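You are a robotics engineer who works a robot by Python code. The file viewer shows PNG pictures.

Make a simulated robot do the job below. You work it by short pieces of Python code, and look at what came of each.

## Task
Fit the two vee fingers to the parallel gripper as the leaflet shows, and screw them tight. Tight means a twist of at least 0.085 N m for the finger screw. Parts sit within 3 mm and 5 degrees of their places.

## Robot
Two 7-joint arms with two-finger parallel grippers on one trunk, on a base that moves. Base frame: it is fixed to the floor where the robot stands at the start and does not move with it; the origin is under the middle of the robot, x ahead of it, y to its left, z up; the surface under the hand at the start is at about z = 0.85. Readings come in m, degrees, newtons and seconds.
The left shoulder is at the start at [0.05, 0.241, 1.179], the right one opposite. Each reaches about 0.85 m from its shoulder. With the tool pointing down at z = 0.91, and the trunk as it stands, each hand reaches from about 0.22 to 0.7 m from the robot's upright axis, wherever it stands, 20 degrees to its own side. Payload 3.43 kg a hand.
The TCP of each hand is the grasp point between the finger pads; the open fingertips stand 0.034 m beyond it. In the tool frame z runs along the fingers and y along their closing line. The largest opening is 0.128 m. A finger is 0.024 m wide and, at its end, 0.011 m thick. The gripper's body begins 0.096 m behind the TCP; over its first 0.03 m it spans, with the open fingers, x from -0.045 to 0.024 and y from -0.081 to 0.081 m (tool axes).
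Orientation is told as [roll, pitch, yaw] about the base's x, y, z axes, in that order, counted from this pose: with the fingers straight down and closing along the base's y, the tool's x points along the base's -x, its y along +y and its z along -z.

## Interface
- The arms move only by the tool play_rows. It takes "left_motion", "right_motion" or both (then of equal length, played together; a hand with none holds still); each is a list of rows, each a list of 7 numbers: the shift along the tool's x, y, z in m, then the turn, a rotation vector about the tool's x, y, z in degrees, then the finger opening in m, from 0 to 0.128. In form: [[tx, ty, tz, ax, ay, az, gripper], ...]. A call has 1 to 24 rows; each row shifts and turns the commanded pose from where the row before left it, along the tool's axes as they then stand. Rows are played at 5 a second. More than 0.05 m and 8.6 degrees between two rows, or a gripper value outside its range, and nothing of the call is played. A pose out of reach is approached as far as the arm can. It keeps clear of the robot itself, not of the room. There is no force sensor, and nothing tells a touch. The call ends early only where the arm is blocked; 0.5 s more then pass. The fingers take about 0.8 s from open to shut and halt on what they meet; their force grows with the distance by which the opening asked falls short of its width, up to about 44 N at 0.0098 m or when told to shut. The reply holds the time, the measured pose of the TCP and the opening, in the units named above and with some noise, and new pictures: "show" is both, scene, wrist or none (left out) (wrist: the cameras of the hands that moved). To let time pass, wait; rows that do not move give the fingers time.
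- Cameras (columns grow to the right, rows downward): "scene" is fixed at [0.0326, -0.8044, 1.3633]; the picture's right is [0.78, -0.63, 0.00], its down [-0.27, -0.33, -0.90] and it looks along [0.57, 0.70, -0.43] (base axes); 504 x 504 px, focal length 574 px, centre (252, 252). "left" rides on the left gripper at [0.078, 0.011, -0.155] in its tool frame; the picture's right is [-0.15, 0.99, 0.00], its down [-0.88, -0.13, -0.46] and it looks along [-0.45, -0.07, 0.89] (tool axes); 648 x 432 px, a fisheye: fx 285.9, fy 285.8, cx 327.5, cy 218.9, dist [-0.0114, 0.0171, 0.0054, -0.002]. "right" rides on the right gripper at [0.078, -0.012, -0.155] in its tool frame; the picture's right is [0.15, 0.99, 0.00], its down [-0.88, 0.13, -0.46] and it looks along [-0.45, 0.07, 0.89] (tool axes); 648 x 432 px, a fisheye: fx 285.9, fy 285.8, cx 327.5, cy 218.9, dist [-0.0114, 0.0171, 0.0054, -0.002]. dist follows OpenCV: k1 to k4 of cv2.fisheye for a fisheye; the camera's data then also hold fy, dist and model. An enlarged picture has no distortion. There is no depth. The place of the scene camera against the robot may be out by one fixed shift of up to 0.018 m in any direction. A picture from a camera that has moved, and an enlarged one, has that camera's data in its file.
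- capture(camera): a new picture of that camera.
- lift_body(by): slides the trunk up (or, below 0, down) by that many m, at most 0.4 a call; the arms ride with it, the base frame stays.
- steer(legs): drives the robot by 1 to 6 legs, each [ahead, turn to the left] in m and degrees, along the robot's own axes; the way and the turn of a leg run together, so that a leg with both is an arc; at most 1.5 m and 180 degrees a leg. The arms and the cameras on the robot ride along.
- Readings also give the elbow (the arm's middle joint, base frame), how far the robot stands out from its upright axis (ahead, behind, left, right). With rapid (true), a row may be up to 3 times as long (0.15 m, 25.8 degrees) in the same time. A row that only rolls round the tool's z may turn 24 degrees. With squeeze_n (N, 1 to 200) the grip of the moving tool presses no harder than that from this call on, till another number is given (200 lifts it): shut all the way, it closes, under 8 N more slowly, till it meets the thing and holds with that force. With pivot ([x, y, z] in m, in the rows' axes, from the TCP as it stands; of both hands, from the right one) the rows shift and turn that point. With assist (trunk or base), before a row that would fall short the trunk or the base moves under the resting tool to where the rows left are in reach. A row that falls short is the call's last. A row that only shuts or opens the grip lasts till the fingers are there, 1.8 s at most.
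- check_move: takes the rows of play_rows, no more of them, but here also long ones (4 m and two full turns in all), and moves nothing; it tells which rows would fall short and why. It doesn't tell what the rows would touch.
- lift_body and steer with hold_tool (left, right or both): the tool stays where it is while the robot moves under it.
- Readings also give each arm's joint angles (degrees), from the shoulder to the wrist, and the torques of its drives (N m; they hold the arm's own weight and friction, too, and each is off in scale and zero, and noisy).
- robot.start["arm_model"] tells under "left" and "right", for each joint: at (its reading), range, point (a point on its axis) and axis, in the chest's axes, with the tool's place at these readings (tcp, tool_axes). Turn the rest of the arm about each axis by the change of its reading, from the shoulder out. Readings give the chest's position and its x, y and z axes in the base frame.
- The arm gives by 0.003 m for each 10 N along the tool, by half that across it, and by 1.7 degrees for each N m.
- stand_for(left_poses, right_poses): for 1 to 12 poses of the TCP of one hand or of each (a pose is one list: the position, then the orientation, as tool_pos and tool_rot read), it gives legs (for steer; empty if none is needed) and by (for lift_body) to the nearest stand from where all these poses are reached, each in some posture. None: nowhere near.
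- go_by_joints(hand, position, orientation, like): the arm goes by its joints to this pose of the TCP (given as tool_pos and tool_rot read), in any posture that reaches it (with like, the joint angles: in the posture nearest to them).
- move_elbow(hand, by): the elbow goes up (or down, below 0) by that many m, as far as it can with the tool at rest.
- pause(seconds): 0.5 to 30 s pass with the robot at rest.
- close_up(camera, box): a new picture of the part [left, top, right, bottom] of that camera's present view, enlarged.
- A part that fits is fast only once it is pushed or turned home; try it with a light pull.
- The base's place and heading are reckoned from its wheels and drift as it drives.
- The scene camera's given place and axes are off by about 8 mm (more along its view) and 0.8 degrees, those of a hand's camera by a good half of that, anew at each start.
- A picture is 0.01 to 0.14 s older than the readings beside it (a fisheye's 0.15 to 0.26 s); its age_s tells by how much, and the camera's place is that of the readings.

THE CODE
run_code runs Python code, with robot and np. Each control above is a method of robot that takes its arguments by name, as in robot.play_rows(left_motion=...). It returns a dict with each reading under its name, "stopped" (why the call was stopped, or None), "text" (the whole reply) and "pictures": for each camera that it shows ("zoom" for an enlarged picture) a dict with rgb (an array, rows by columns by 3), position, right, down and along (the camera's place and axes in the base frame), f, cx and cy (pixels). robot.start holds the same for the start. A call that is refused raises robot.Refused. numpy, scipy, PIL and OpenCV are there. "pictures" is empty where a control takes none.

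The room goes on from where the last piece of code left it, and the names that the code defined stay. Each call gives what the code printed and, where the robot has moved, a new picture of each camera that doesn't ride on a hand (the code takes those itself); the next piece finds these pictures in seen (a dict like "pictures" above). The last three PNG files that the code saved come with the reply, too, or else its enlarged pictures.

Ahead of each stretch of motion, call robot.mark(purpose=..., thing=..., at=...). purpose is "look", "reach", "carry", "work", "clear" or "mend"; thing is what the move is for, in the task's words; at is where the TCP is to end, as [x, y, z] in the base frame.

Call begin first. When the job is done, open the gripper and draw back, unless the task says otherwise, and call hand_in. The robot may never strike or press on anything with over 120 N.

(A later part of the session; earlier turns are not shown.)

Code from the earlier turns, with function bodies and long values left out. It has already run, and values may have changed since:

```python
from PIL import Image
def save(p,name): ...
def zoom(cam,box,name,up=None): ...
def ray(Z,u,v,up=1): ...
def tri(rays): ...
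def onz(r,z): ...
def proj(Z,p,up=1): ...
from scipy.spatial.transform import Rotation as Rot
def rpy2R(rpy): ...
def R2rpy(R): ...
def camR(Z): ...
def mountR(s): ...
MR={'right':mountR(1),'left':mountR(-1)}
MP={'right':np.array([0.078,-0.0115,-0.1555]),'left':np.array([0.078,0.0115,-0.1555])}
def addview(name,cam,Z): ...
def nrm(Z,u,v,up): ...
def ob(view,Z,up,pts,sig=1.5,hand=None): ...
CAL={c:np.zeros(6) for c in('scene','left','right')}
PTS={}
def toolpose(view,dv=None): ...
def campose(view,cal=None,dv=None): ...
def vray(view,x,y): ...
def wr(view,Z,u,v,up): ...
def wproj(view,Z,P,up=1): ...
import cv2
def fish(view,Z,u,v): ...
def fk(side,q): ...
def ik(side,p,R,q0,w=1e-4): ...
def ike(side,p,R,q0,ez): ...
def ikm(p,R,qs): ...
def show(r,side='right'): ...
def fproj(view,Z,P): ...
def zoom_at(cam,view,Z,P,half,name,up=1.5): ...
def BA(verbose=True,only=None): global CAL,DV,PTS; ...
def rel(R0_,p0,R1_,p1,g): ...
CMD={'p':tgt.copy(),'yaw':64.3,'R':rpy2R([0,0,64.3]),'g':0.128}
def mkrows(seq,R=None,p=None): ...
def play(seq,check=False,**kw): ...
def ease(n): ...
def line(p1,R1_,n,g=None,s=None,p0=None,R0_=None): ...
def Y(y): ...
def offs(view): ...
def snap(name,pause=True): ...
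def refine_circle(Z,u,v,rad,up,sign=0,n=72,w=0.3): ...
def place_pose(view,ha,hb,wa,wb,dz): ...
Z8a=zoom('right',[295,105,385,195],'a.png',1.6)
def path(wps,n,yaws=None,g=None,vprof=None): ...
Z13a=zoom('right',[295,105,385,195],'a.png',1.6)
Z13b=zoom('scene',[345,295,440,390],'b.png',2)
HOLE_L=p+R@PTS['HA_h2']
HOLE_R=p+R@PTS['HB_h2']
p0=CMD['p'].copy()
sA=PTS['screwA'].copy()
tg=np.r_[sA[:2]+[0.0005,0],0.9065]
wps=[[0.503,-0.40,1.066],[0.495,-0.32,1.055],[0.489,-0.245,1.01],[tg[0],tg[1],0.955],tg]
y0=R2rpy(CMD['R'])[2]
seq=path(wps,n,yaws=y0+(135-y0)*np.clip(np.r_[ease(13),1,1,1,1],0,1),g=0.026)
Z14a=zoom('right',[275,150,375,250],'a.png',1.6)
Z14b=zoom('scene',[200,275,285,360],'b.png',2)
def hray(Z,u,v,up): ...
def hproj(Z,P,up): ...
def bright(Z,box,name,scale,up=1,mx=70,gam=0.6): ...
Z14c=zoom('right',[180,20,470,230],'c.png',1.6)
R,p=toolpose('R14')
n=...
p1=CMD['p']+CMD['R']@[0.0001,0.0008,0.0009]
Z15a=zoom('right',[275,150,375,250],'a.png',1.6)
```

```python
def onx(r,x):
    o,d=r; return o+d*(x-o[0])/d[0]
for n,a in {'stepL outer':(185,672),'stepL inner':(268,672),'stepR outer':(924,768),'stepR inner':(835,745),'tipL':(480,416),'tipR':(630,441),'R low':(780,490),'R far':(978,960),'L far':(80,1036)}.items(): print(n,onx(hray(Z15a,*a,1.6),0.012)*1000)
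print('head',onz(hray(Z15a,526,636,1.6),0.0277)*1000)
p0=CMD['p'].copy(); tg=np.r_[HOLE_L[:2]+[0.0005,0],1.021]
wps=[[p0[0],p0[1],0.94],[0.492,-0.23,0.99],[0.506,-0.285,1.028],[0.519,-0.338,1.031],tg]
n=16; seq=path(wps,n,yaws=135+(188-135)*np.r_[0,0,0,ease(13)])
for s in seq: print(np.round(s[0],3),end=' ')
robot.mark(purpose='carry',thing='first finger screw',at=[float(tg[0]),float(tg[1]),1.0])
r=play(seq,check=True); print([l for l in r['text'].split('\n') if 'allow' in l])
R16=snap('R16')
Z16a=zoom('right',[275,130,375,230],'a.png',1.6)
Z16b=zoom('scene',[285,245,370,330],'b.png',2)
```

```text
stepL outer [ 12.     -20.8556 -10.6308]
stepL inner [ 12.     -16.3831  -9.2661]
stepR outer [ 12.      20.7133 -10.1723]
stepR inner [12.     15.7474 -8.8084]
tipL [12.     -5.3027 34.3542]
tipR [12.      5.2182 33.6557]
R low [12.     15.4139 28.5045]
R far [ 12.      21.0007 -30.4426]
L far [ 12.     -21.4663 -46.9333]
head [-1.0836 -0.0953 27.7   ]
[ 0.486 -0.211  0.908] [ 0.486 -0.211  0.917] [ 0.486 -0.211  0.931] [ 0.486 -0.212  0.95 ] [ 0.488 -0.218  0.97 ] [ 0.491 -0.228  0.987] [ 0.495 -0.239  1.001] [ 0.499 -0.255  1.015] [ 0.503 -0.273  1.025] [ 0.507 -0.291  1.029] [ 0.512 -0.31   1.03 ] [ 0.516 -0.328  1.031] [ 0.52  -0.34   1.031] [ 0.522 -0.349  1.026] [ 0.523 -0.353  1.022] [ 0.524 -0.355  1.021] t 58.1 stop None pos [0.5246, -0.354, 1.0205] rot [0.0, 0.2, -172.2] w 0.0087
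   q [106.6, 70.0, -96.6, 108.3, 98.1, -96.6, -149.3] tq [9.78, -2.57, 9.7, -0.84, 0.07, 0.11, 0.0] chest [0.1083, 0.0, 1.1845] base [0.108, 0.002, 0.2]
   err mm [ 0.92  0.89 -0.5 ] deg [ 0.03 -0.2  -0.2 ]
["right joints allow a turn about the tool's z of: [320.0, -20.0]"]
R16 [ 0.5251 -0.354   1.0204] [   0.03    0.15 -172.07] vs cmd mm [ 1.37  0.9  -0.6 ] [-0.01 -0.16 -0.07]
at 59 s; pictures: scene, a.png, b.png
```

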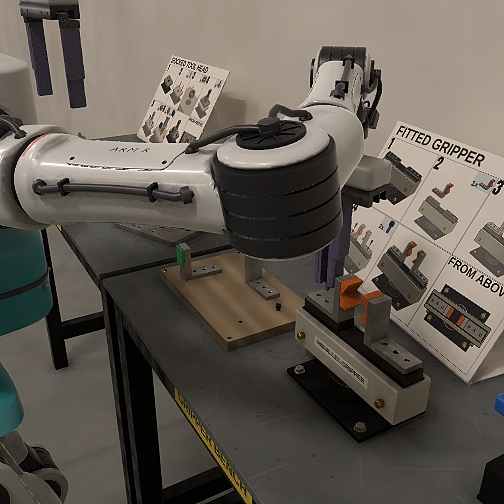

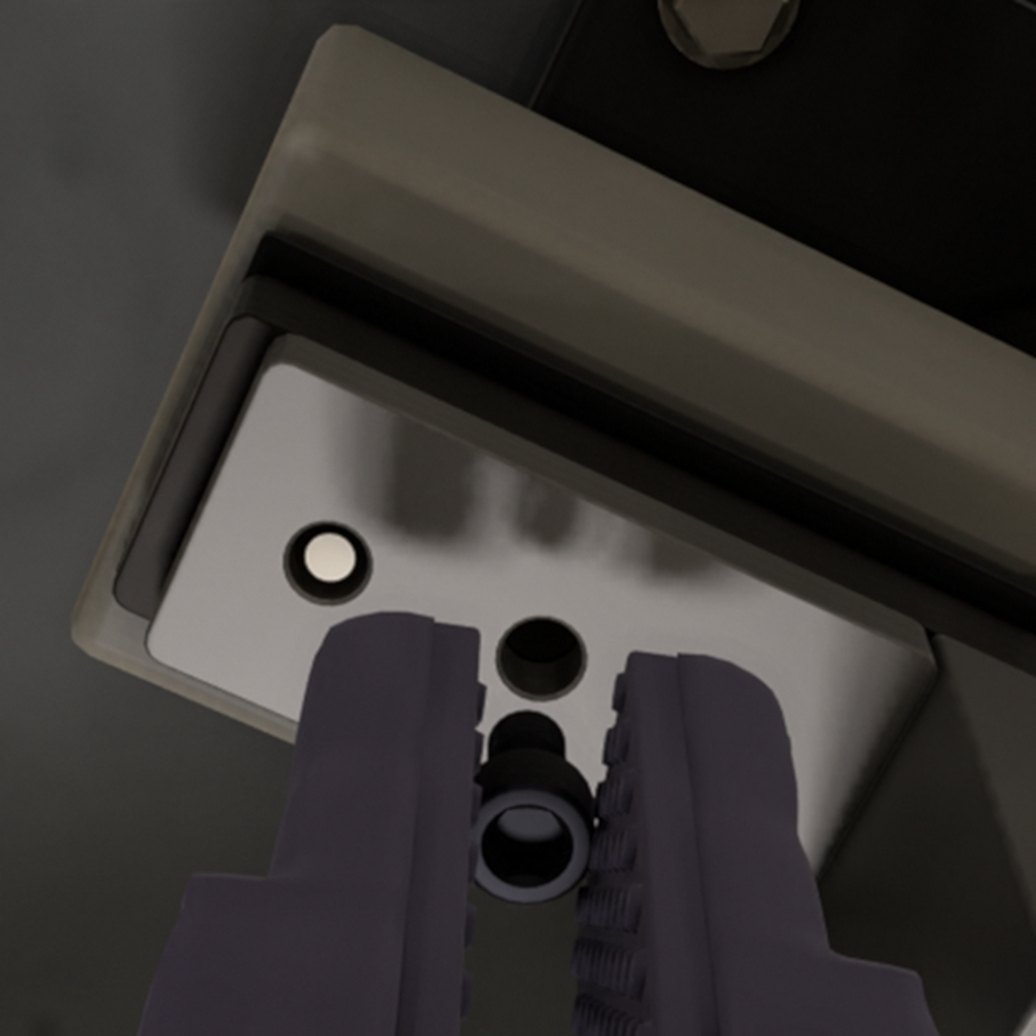

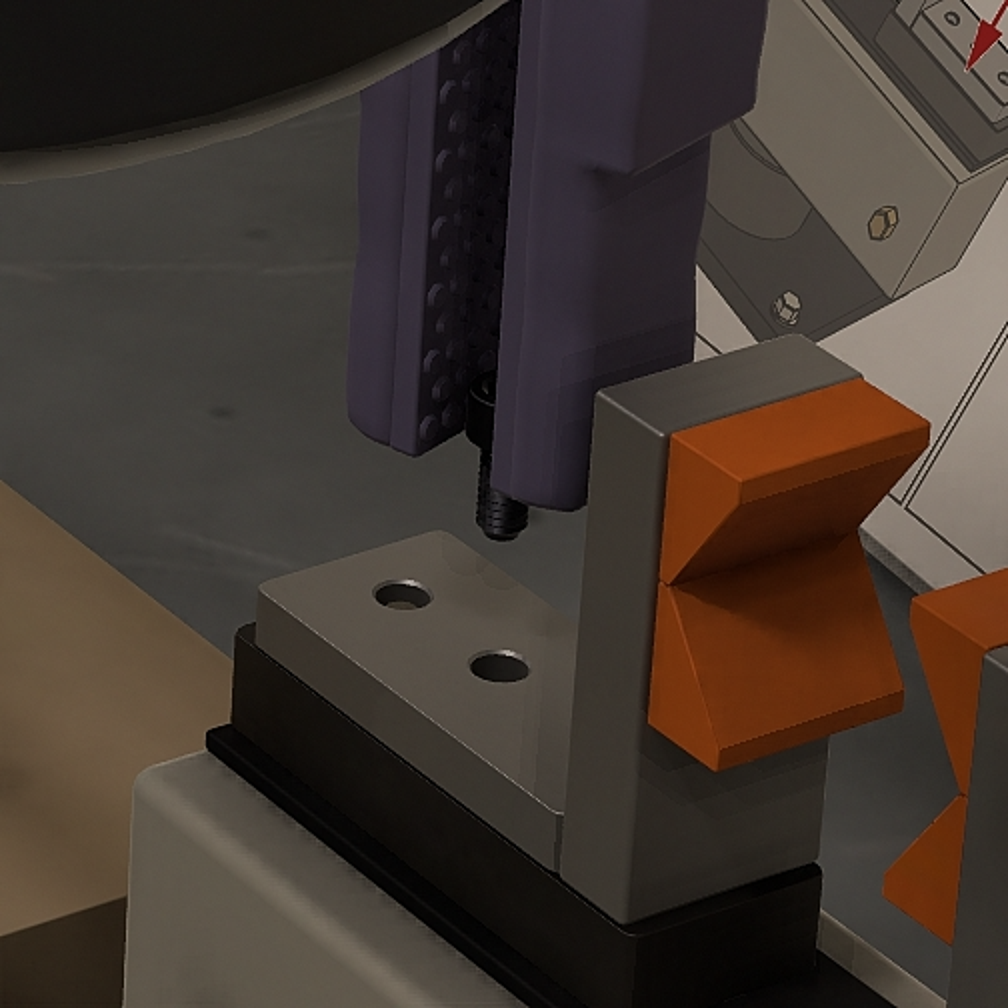

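```python
print(refine_circle(Z16a,541,658,42,1.6,w=0.2),refine_circle(Z16a,327,562,42,1.6,w=0.15),refine_circle(Z16a,528,846,44,1.6,w=0.15))
ob('R16',Z16a,1.6,{'FL_h2':(541.5,658),'FL_h1':(327.5,562)},sig=2)
ob('S',Z16b,2,{'FL_h2':(499,666),'FL_h1':(403,594)},sig=1.5)
ob('R8',Z8a,1.6,{'FL_h1':(491,233),'FL_h2':(443,519)},sig=2.5)
ob('R16',Z16a,1.6,{'HS1_tip':(527,747)},sig=2,hand='R16')
ob('S',Z16b,2,{'HS1_tip':(502,523)},sig=2,hand='R16')
Z16c=zoom('right',[230,20,470,260],'c.png',1.6)
bright(Z16b,[420,350,600,700],'b.png',5,2,mx=70)
BA(only=['HS','FL'])
R,p=toolpose('R16'); print((p+R@PTS['HS1_tip']-PTS['FL_h2'])*1000)
print('head',onz(hray(Z16a,528,846,1.6),0.0277)*1000)
```

```text
(array([541.7563, 659.766 ]), np.float64(44.145980887564875), np.float64(0.11087231685278312)) (array([328.0931, 564.2982]), np.float64(43.51710087529554), np.float64(0.13522884930213763)) (array([527.6403, 846.8127]), np.float64(43.8140170282337), np.float64(0.172262606005134))
cost 55.5 390
scene [-18.   -13.47  -7.08] [-0.225  0.017 -0.227] sd [1.52 1.1  1.23] [0.07 0.08 0.09]
right [ 5.93 -0.5   2.76] [ 0.098  0.211 -0.241] sd [0.39 0.36 0.56] [0.08 0.08 0.09]
R10 [0.37 0.12 0.24] [ 0.015  0.056 -0.057]
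R11 [ 0.39 -0.46 -0.23] [-0.004 -0.008  0.007]
R12 [ 0.47  0.72 -0.2 ] [ 0.022 -0.011 -0.   ]
R13 [-0.68 -0.7  -0.11] [-0.02   0.015 -0.008]
R14 [ 1.04 -0.69 -0.32] [ 0.005 -0.038  0.051]
R16 [-0.78  0.26  0.15] [ 0.008  0.017 -0.   ]
FL_h2 [ 523.25 -354.91  956.44] [0.3 0.3 0.6]
FL_h1 [ 526.32 -336.12  956.48] [0.3 0.3 0.6]
HS1_tip [-1.35 -0.02 45.56] [0.4 0.3 0.9]
[-0.2008  1.0116 18.5459]
head [-1.1821  0.0848 27.7   ]
at 59 s; pictures: c.png, b.png
```

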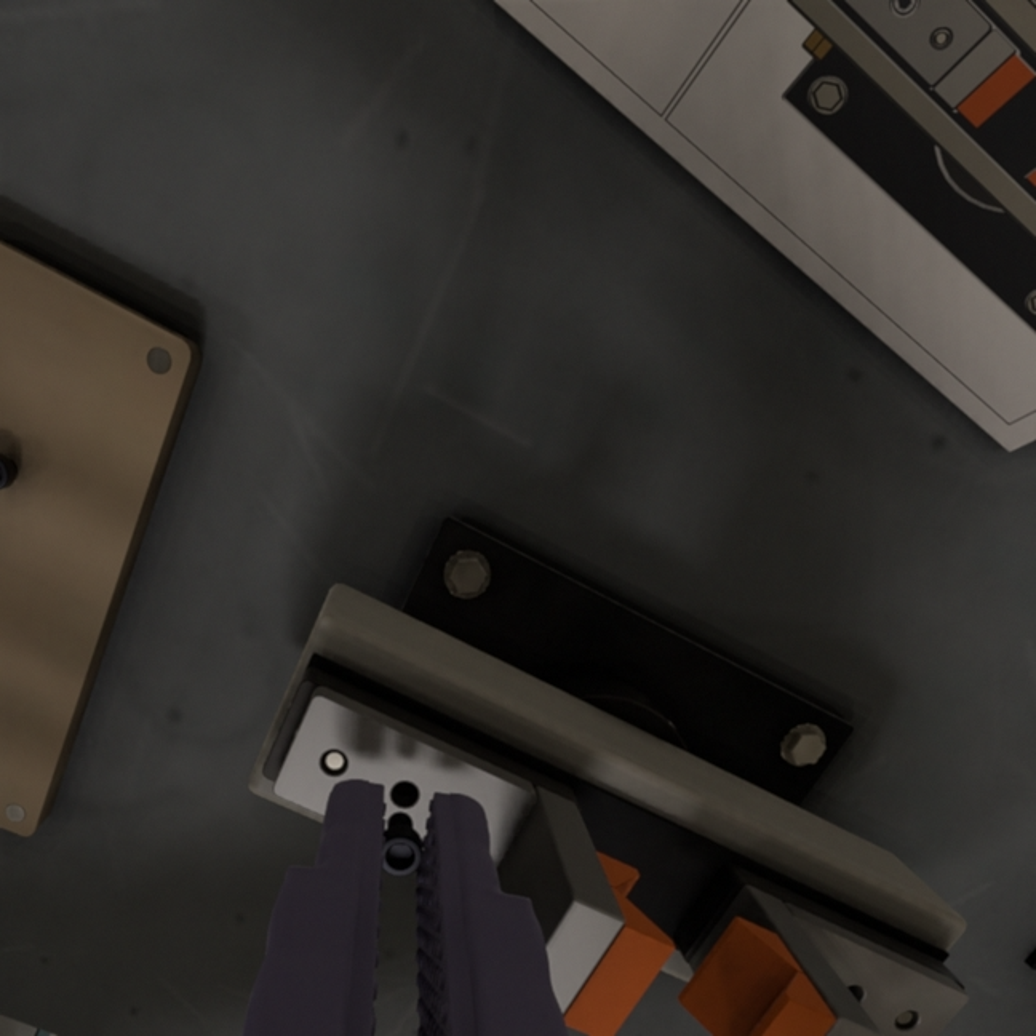

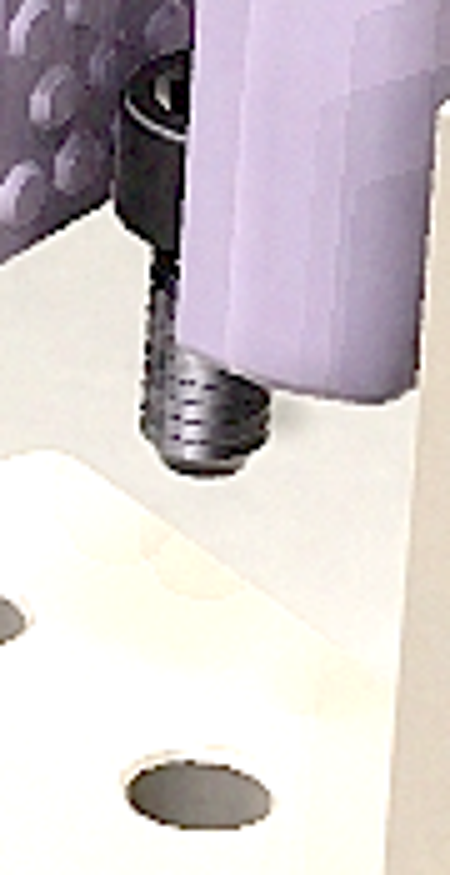

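```python
p0=CMD['p'].copy(); dxy=np.array([0.0002,-0.0010])
seq=[(p0+np.r_[dxy*f,z],CMD['R'],0.0) for f,z in ((0.5,-0.002),(1,-0.007),(1,-0.012),(1,-0.0155),(1,-0.018),(1,-0.0205),(1,-0.023),(1,-0.025),(1,-0.026))]
r=play(seq)
R17=snap('R17')
Z17a=zoom('right',[275,130,375,230],'a.png',1.6)
Z17b=zoom('scene',[285,245,370,330],'b.png',2)
```

```text
t 60.7 stop None pos [0.5246, -0.3558, 0.9956] rot [-0.1, 0.3, -172.2] w 0.0088
   q [103.6, 70.8, -97.6, 109.3, 95.9, -93.3, -149.5] tq [9.74, -0.99, 9.2, -0.31, -0.38, -0.4, 0.09] chest [0.1083, 0.0003, 1.1845] base [0.108, 0.0021, 0.2]
   err mm [0.72 0.09 0.6 ] deg [ 0.14 -0.28 -0.2 ]
R17 [ 0.5236 -0.3559  0.9955] [   0.01    0.31 -172.  ] vs cmd mm [-0.28 -0.06  0.48] [ 0.04 -0.31  0.  ]
at 61 s; pictures: scene, a.png, b.png
```

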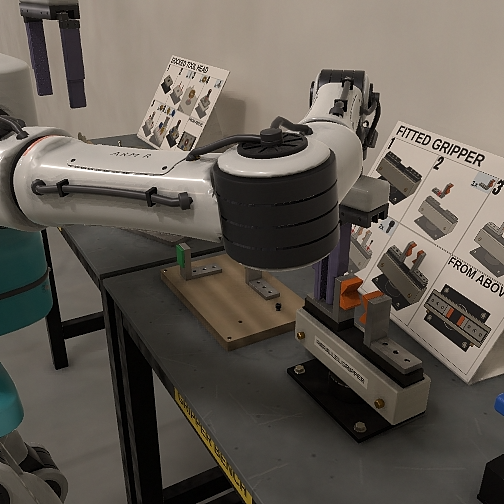

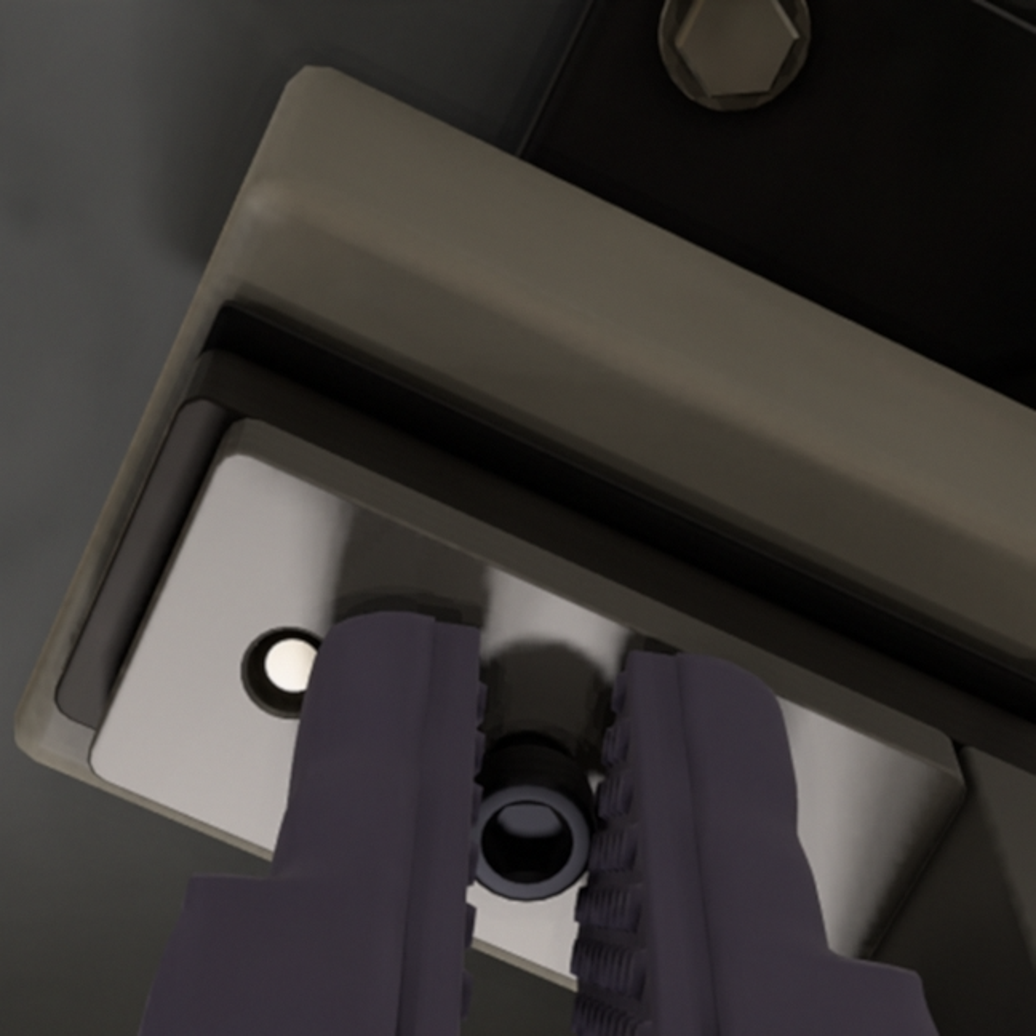

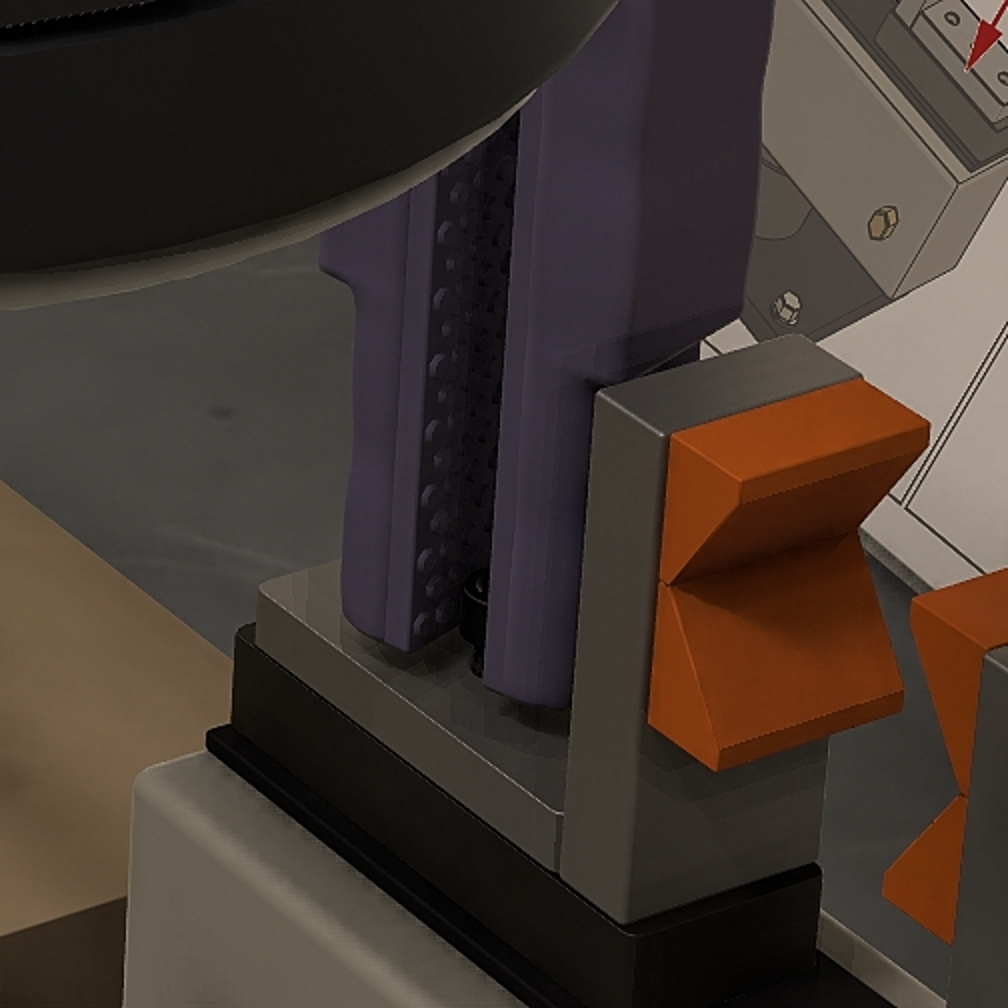

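```python
def roll(degs,piv,g,first_shift=(0,0,0),dz=0.0,**kw):
    rows=[]; R=CMD['R'].copy(); piv=np.array(piv,float); P=CMD['p']+R@piv
    for i,a in enumerate(degs):
        t=(R.T@np.array(first_shift,float) if i==0 else np.zeros(3))+[0,0,dz]
        rows.append([float(t[0]),float(t[1]),float(t[2]),0,0,float(a),g]); P=P+R@t; R=R@Rot.from_euler('z',a,degrees=True).as_matrix()
    if np.any(piv): kw['pivot']=[float(x) for x in piv]
    r=robot.play_rows(right_motion=rows,**kw)
    CMD['R']=R; CMD['p']=P-R@piv; CMD['g']=g; show(r)
    print('   err mm',np.round((np.array(r['right_tool_pos'])-CMD['p'])*1000,2),'deg',np.round(np.degrees(Rot.from_matrix(rpy2R(r['right_tool_rot'])@CMD['R'].T).as_rotvec()),2),[l for l in r['text'].split('\n') if 'allow' in l])
    if r['stopped']: print(r['text'])
    return r
robot.mark(purpose='work',thing='first finger screw',at=[float(x) for x in CMD['p']])
r=roll([6,14]+[20]*13+[15,9,4],[-0.001,0,0],0.0,first_shift=(0.0003,0,-0.0003))
R18=snap('R18')
Z18a=zoom('right',[275,130,375,230],'a.png',1.6)
Z18b=zoom('scene',[285,245,370,330],'b.png',2)
```

```text
t 65.1 stop None pos [0.5234, -0.3538, 0.9956] rot [-0.1, 0.0, -120.0] w 0.0086
   q [106.9, 70.3, -102.0, 109.3, 96.6, -92.0, 158.6] tq [10.5, -1.64, 10.64, -0.33, -0.05, -0.12, 0.06] chest [0.1078, 0.0005, 1.1861] base [0.108, 0.002, 0.2]
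   err mm [-0.29  1.36  0.9 ] deg [ 0.05  0.09 -0.  ] ["right joints allow a turn about the tool's z of: [10.0, -330.0]"]
R18 [ 0.524  -0.3545  0.9929] [  -0.13    0.03 -119.88] vs cmd mm [ 0.26  0.65 -1.77] [0.09 0.09 0.12]
at 66 s; pictures: scene, a.png, b.png
```

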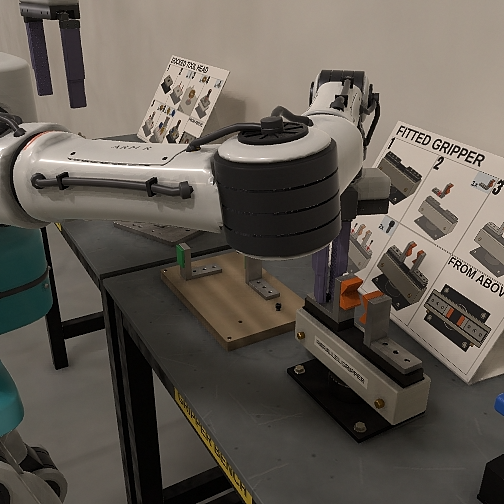

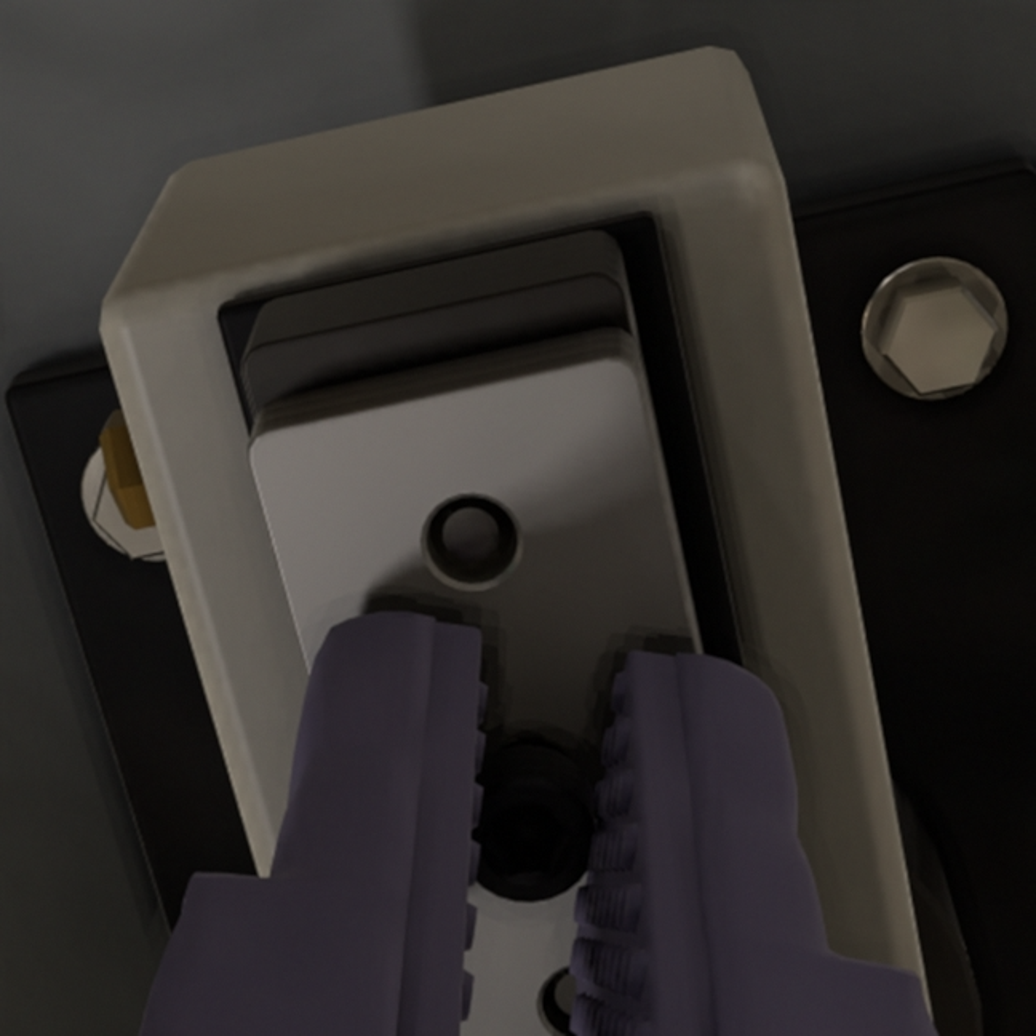

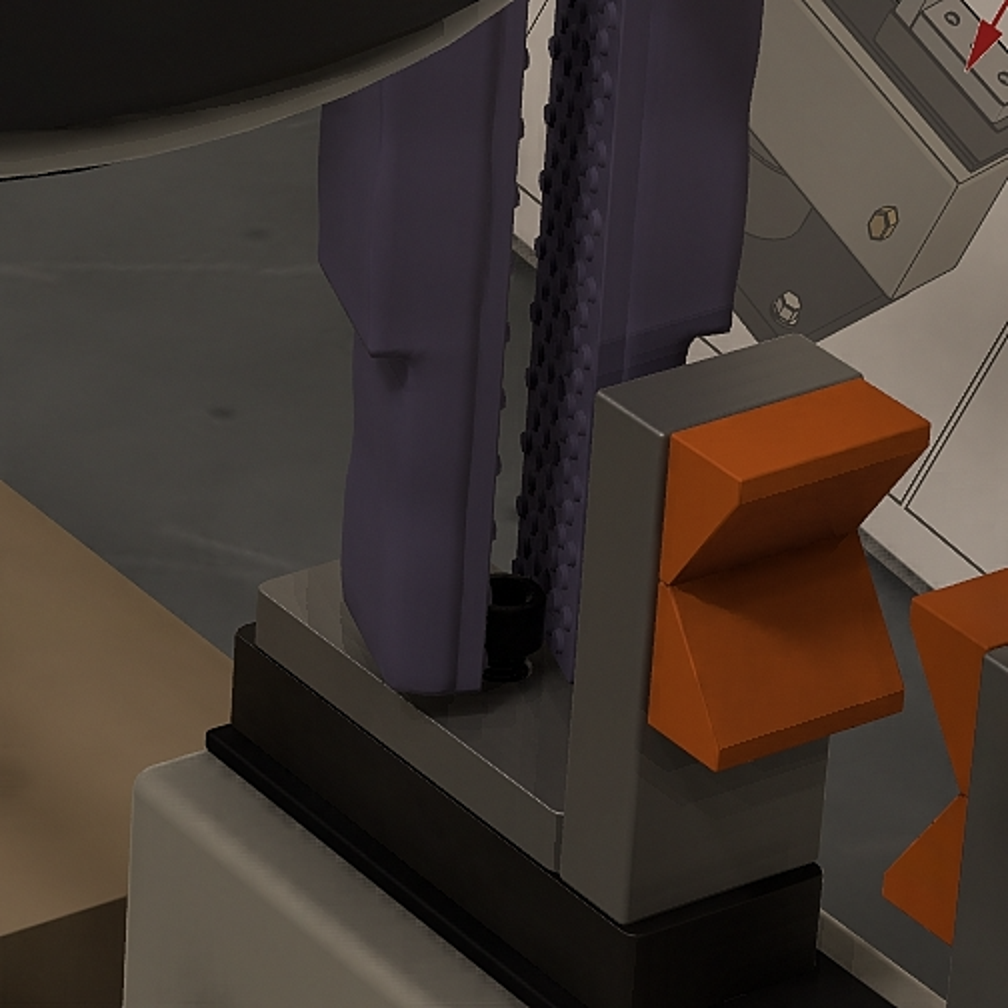

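```python
def crop(Z,box,scale,up,mx=70,gam=0.6):
    l,t,rr,b=[int(round(x/up)) for x in box]
    im=Z['rgb'][t:b,l:rr].astype(float); im=np.clip((im/mx)**gam*255,0,255).astype(np.uint8)
    return np.array(Image.fromarray(im).resize((im.shape[1]*scale,im.shape[0]*scale),Image.BICUBIC))
def avgzoom(cam,box,n=6):
    Zs=[robot.close_up(camera=cam,box=box)['pictures']['zoom'] for i in range(n)]
    Z=dict(Zs[0]); Z['rgb']=np.mean([z['rgb'].astype(float) for z in Zs],0); print('noise',np.std(Zs[0]['rgb'].astype(float)-Zs[-1]['rgb'])); return Z
Z18c=avgzoom('scene',[285,245,370,330])
def ruler(img,Z,box,scale,up,P,zs,rad=0.005):
    img=img.copy()
    for z in zs:
        th=np.linspace(0,2*np.pi,40); pts=np.array([wproj('S',Z,P+[rad*np.cos(a),rad*np.sin(a),z],up) for a in th])
        pts=(pts-box[:2])/up*scale
        for q in pts: cv2.circle(img,(int(round(q[0])),int(round(q[1]))),1,(255,0,0),-1)
    return img
box=np.array([440,550,560,700])
Image.fromarray(np.hstack([ruler(crop(Z,box,8,2,mx=50),Z,box,8,2,PTS['FL_h2'],[0.0105]) for Z in (Z17b,Z18c)])).save('a.png')
```

```text
noise 1.1057634937487084
at 66 s; pictures: a.png
```

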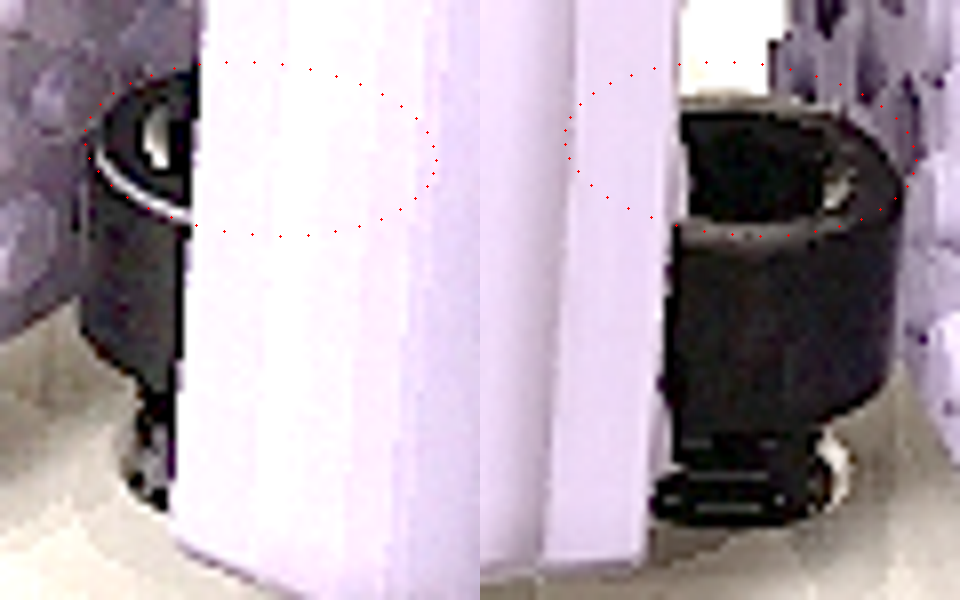

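```python
OPEN=0.0145
def back_and_grip(total,shift=(0,0,0),sq=15):
    R=CMD['R'].copy(); p=CMD['p'].copy(); t=R.T@np.array(shift,float)
    n=int(np.ceil((total-8-14)/23.5)); degs=[8]+[(total-22)/n]*n+[14]
    rows=[[0,0,0,0,0,0,OPEN]]
    for i,a in enumerate(degs): rows.append([*(map(float,t) if i==0 else (0,0,0)),0,0,-float(a),OPEN])
    rows.append([0,0,0,0,0,0,0.0])
    r=robot.play_rows(right_motion=rows,squeeze_n=sq)
    CMD['p']=p+np.array(shift); CMD['R']=R@Rot.from_euler('z',-total,degrees=True).as_matrix(); CMD['g']=0.0; show(r)
    if r['stopped']: print(r['text']); raise RuntimeError('stopped')
    return r
def fwd(total):
    n=int(np.ceil((total-8-14-6)/22)); return [8]+[(total-28)/n]*n+[14,6]
sh=CMD['R']@[-0.001,0,0]+[0,0,-0.0017]
r=back_and_grip(320,sh)
r=roll(fwd(322),[0,0,0],0.0)
R19=snap('R19')
Z19a=zoom('right',[275,130,375,230],'b.png',1.6)
Z19c=avgzoom('scene',[285,245,370,330],3)
Image.fromarray(np.hstack([ruler(crop(Z,box,8,2,mx=50),Z,box,8,2,PTS['FL_h2'],[h]) for Z,h in ((Z18c,0.0097),(Z19c,0.0088))])).save('a.png')
```

```text
t 70.6 stop None pos [0.5229, -0.3543, 0.9933] rot [0.0, -0.1, -160.0] w 0.0086
   q [105.5, 70.6, -99.4, 109.3, 96.5, -93.3, -161.5] tq [9.62, -2.03, 9.83, -0.24, -0.08, -0.01, 0.08] chest [0.1074, 0.0004, 1.1817] base [0.108, 0.002, 0.2]
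t 74.9 stop None pos [0.522, -0.3557, 0.9932] rot [-0.1, 0.0, -121.9] w 0.009
   q [110.9, 70.2, -106.0, 109.2, 97.9, -91.3, 160.0] tq [12.29, -2.57, 12.12, -0.93, 0.05, -0.18, 0.02] chest [0.1077, 0.0003, 1.1818] base [0.108, 0.002, 0.2]
   err mm [-1.19  0.32  0.2 ] deg [0.05 0.08 0.1 ] ["right joints allow a turn about the tool's z of: [10.0, -330.0]"]
R19 [ 0.523  -0.3553  0.9923] [  -0.21    0.06 -121.76] vs cmd mm [-0.17  0.67 -0.72] [0.16 0.14 0.24]
noise 1.109357593596798
at 75 s; pictures: scene, b.png, a.png
```

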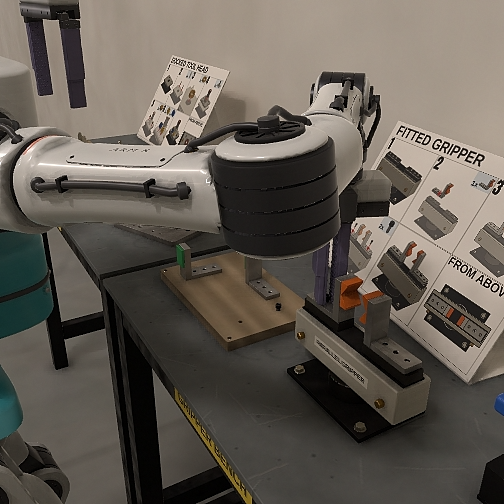

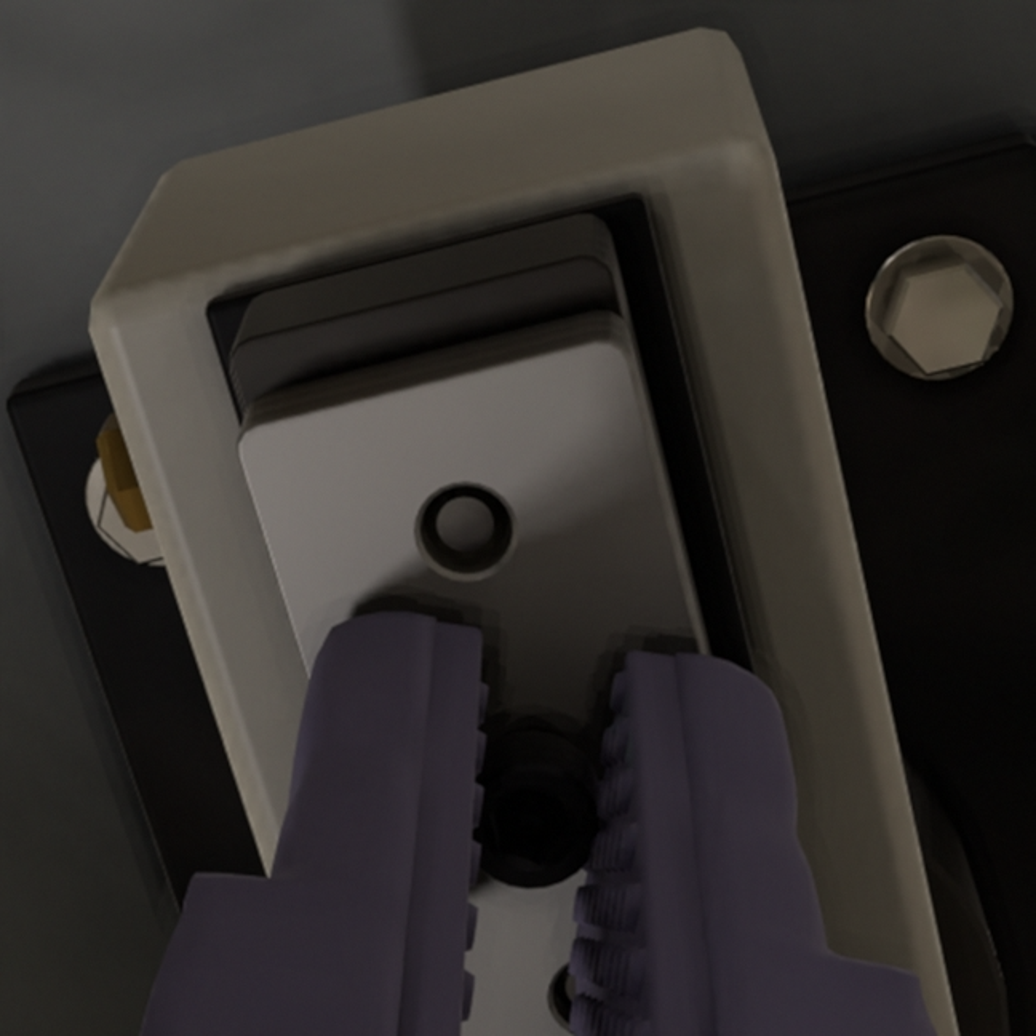

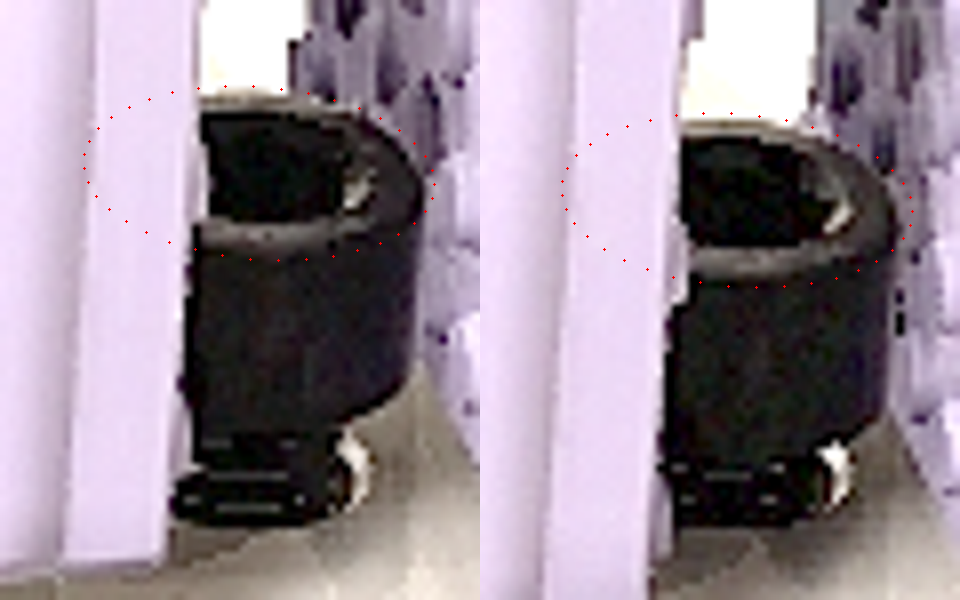

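```python
for i in range(2):
    r=back_and_grip(324)
    r=roll(fwd(324),[0,0,0],0.0)
R20=snap('R20')
Z20a=zoom('right',[275,130,375,230],'b.png',1.6)
Z20c=avgzoom('scene',[285,245,370,330],3)
Image.fromarray(np.hstack([ruler(crop(Z,box,8,2,mx=50),Z,box,8,2,PTS['FL_h2'],[h]) for Z,h in ((Z19c,0.0088),(Z20c,0.007))])).save('a.png')
```

```text
t 80.9 stop None pos [0.5227, -0.3561, 0.9942] rot [-0.1, 0.1, -158.0] w 0.0086
   q [105.2, 70.6, -99.3, 109.1, 96.5, -93.2, -163.6] tq [8.87, -2.04, 8.83, 0.1, -0.01, 0.16, 0.0] chest [0.1075, 0.0008, 1.1838] base [0.108, 0.002, 0.2]
t 84.7 stop None pos [0.524, -0.3544, 0.9941] rot [-0.1, -0.1, -122.2] w 0.0086
   q [106.2, 70.6, -101.5, 109.3, 96.4, -91.9, 160.4] tq [9.64, -1.98, 9.84, -0.28, 0.02, 0.01, 0.05] chest [0.1068, 0.0016, 1.1879] base [0.108, 0.002, 0.2]
   err mm [0.81 1.62 1.1 ] deg [-0.03  0.14 -0.2 ] ["right joints allow a turn about the tool's z of: [10.0, -330.0]"]
t 89.4 stop None pos [0.523, -0.3556, 0.9952] rot [0.1, 0.1, -158.0] w 0.0092
   q [103.9, 70.8, -98.2, 109.5, 95.8, -93.1, -163.5] tq [9.99, -2.1, 9.21, -0.07, -0.01, 0.02, 0.01] chest [0.1079, -0.0004, 1.1855] base [0.108, 0.002, 0.2]
t 93.2 stop None pos [0.5233, -0.3547, 0.9937] rot [0.1, -0.1, -121.9] w 0.0091
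   q [106.8, 70.5, -102.5, 109.4, 96.3, -91.5, 160.3] tq [9.47, -1.89, 9.62, -0.2, 0.14, -0.05, 0.03] chest [0.1076, -0.0003, 1.1892] base [0.1079, 0.0021, 0.2]
   err mm [0.11 1.32 0.7 ] deg [-0.14 -0.03  0.1 ] ["right joints allow a turn about the tool's z of: [10.0, -330.0]"]
R20 [ 0.5224 -0.3558  0.9925] [  -0.14   -0.13 -121.63] vs cmd mm [-0.81  0.27 -0.55] [-0.04  0.19  0.37]
noise 1.1061032196830722
at 94 s; pictures: scene, b.png, a.png
```

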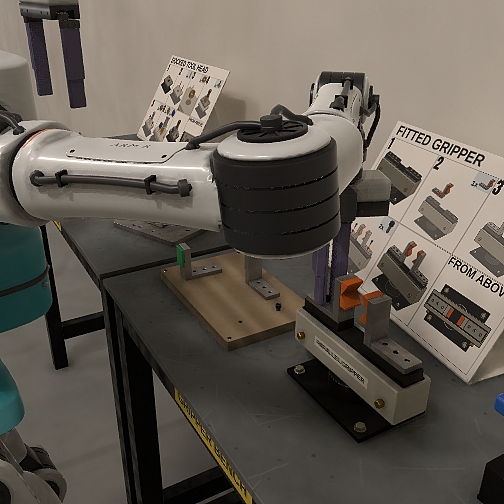

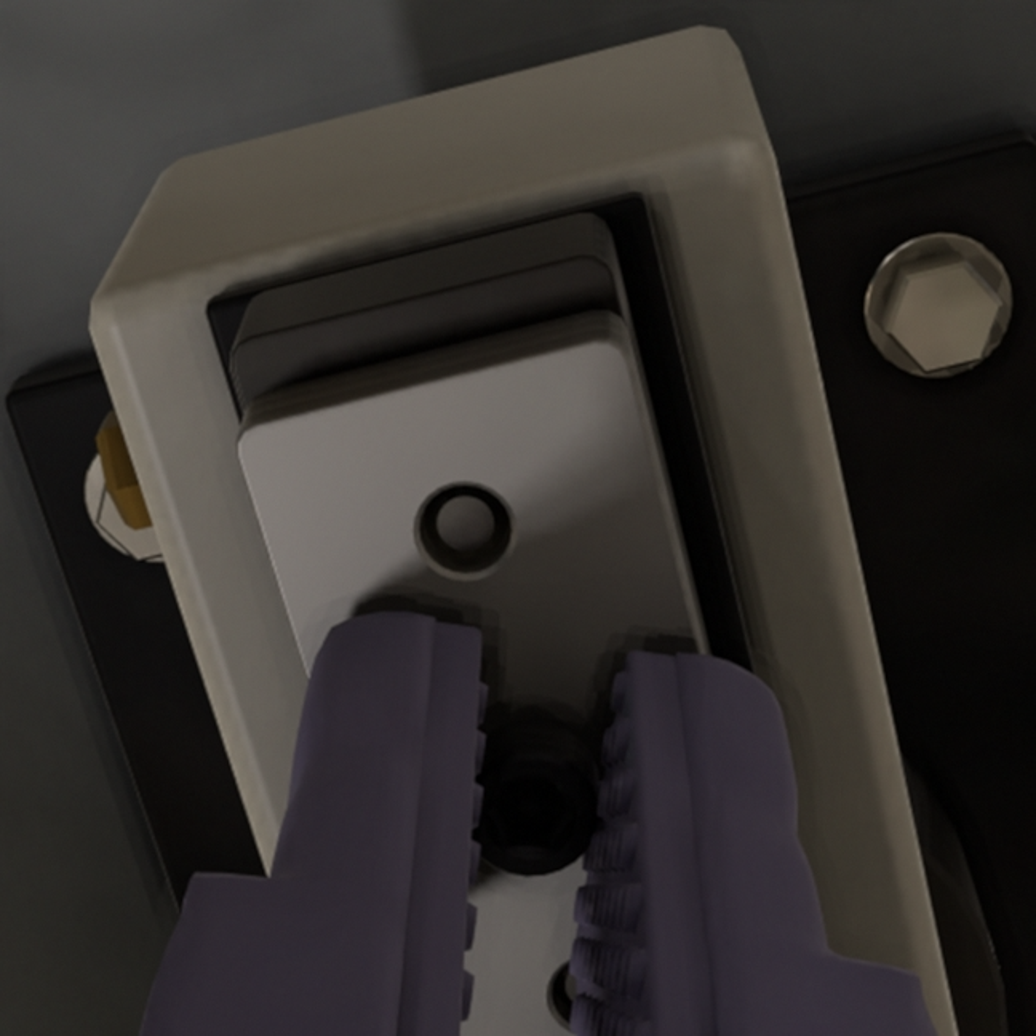

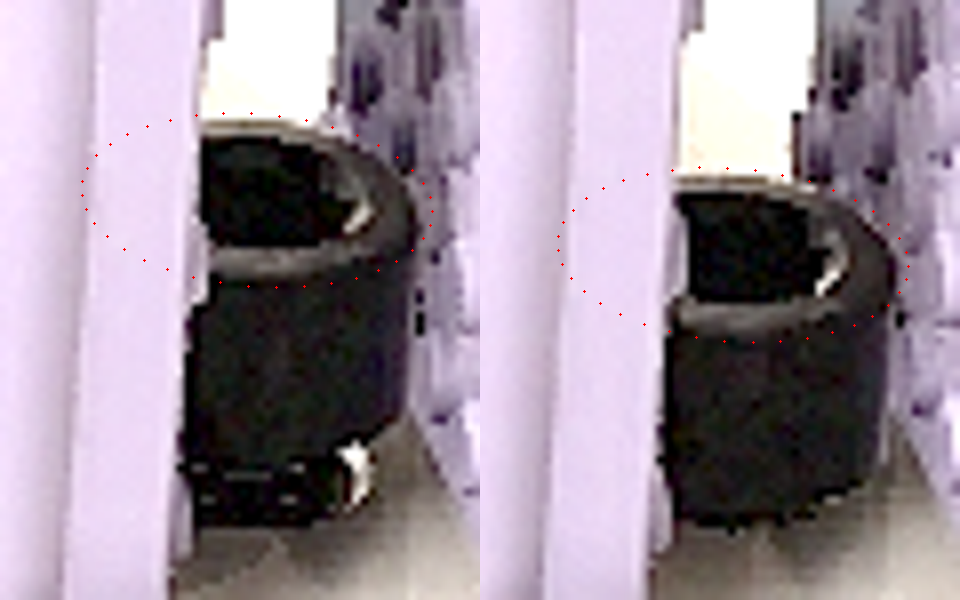

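```python
r=back_and_grip(324)
r=roll(fwd(310),[0,0,0],0.0)
R21=snap('R21')
Z21a=avgzoom('right',[275,130,375,230],3); bright(Z21a,[420,690,640,900],'b.png',6,1.6,mx=35)
Z21c=avgzoom('scene',[285,245,370,330],3)
Image.fromarray(np.hstack([ruler(crop(Z,box,8,2,mx=50),Z,box,8,2,PTS['FL_h2'],[h]) for Z,h in ((Z20c,0.007),(Z21c,0.00614))])).save('a.png')
```

```text
t 98.4 stop None pos [0.523, -0.3545, 0.9941] rot [0.3, 0.1, -157.8] w 0.0086
   q [103.3, 70.9, -97.6, 109.6, 95.5, -93.3, -163.5] tq [10.25, -2.0, 9.41, -0.34, -0.02, -0.03, 0.08] chest [0.1077, 0.0011, 1.185] base [0.108, 0.002, 0.2]
t 101.9 stop None pos [0.5233, -0.3549, 0.9933] rot [0.2, 0.2, -107.8] w 0.0085
   q [104.8, 71.0, -100.5, 109.6, 95.7, -91.5, 146.2] tq [9.32, -1.35, 9.57, -0.61, -0.16, -0.3, 0.08] chest [0.107, 0.0002, 1.1907] base [0.108, 0.002, 0.2]
   err mm [0.11 1.12 0.3 ] deg [ 0.13 -0.25  0.2 ] ["right joints allow a turn about the tool's z of: [20.0, -310.0]"]
R21 [ 0.5233 -0.3569  0.9921] [   0.02    0.21 -107.67] vs cmd mm [ 0.13 -0.86 -0.88] [ 0.19 -0.09  0.33]
noise 1.0913333348383019
noise 1.1088943362463068
at 102 s; pictures: scene, b.png, a.png
```

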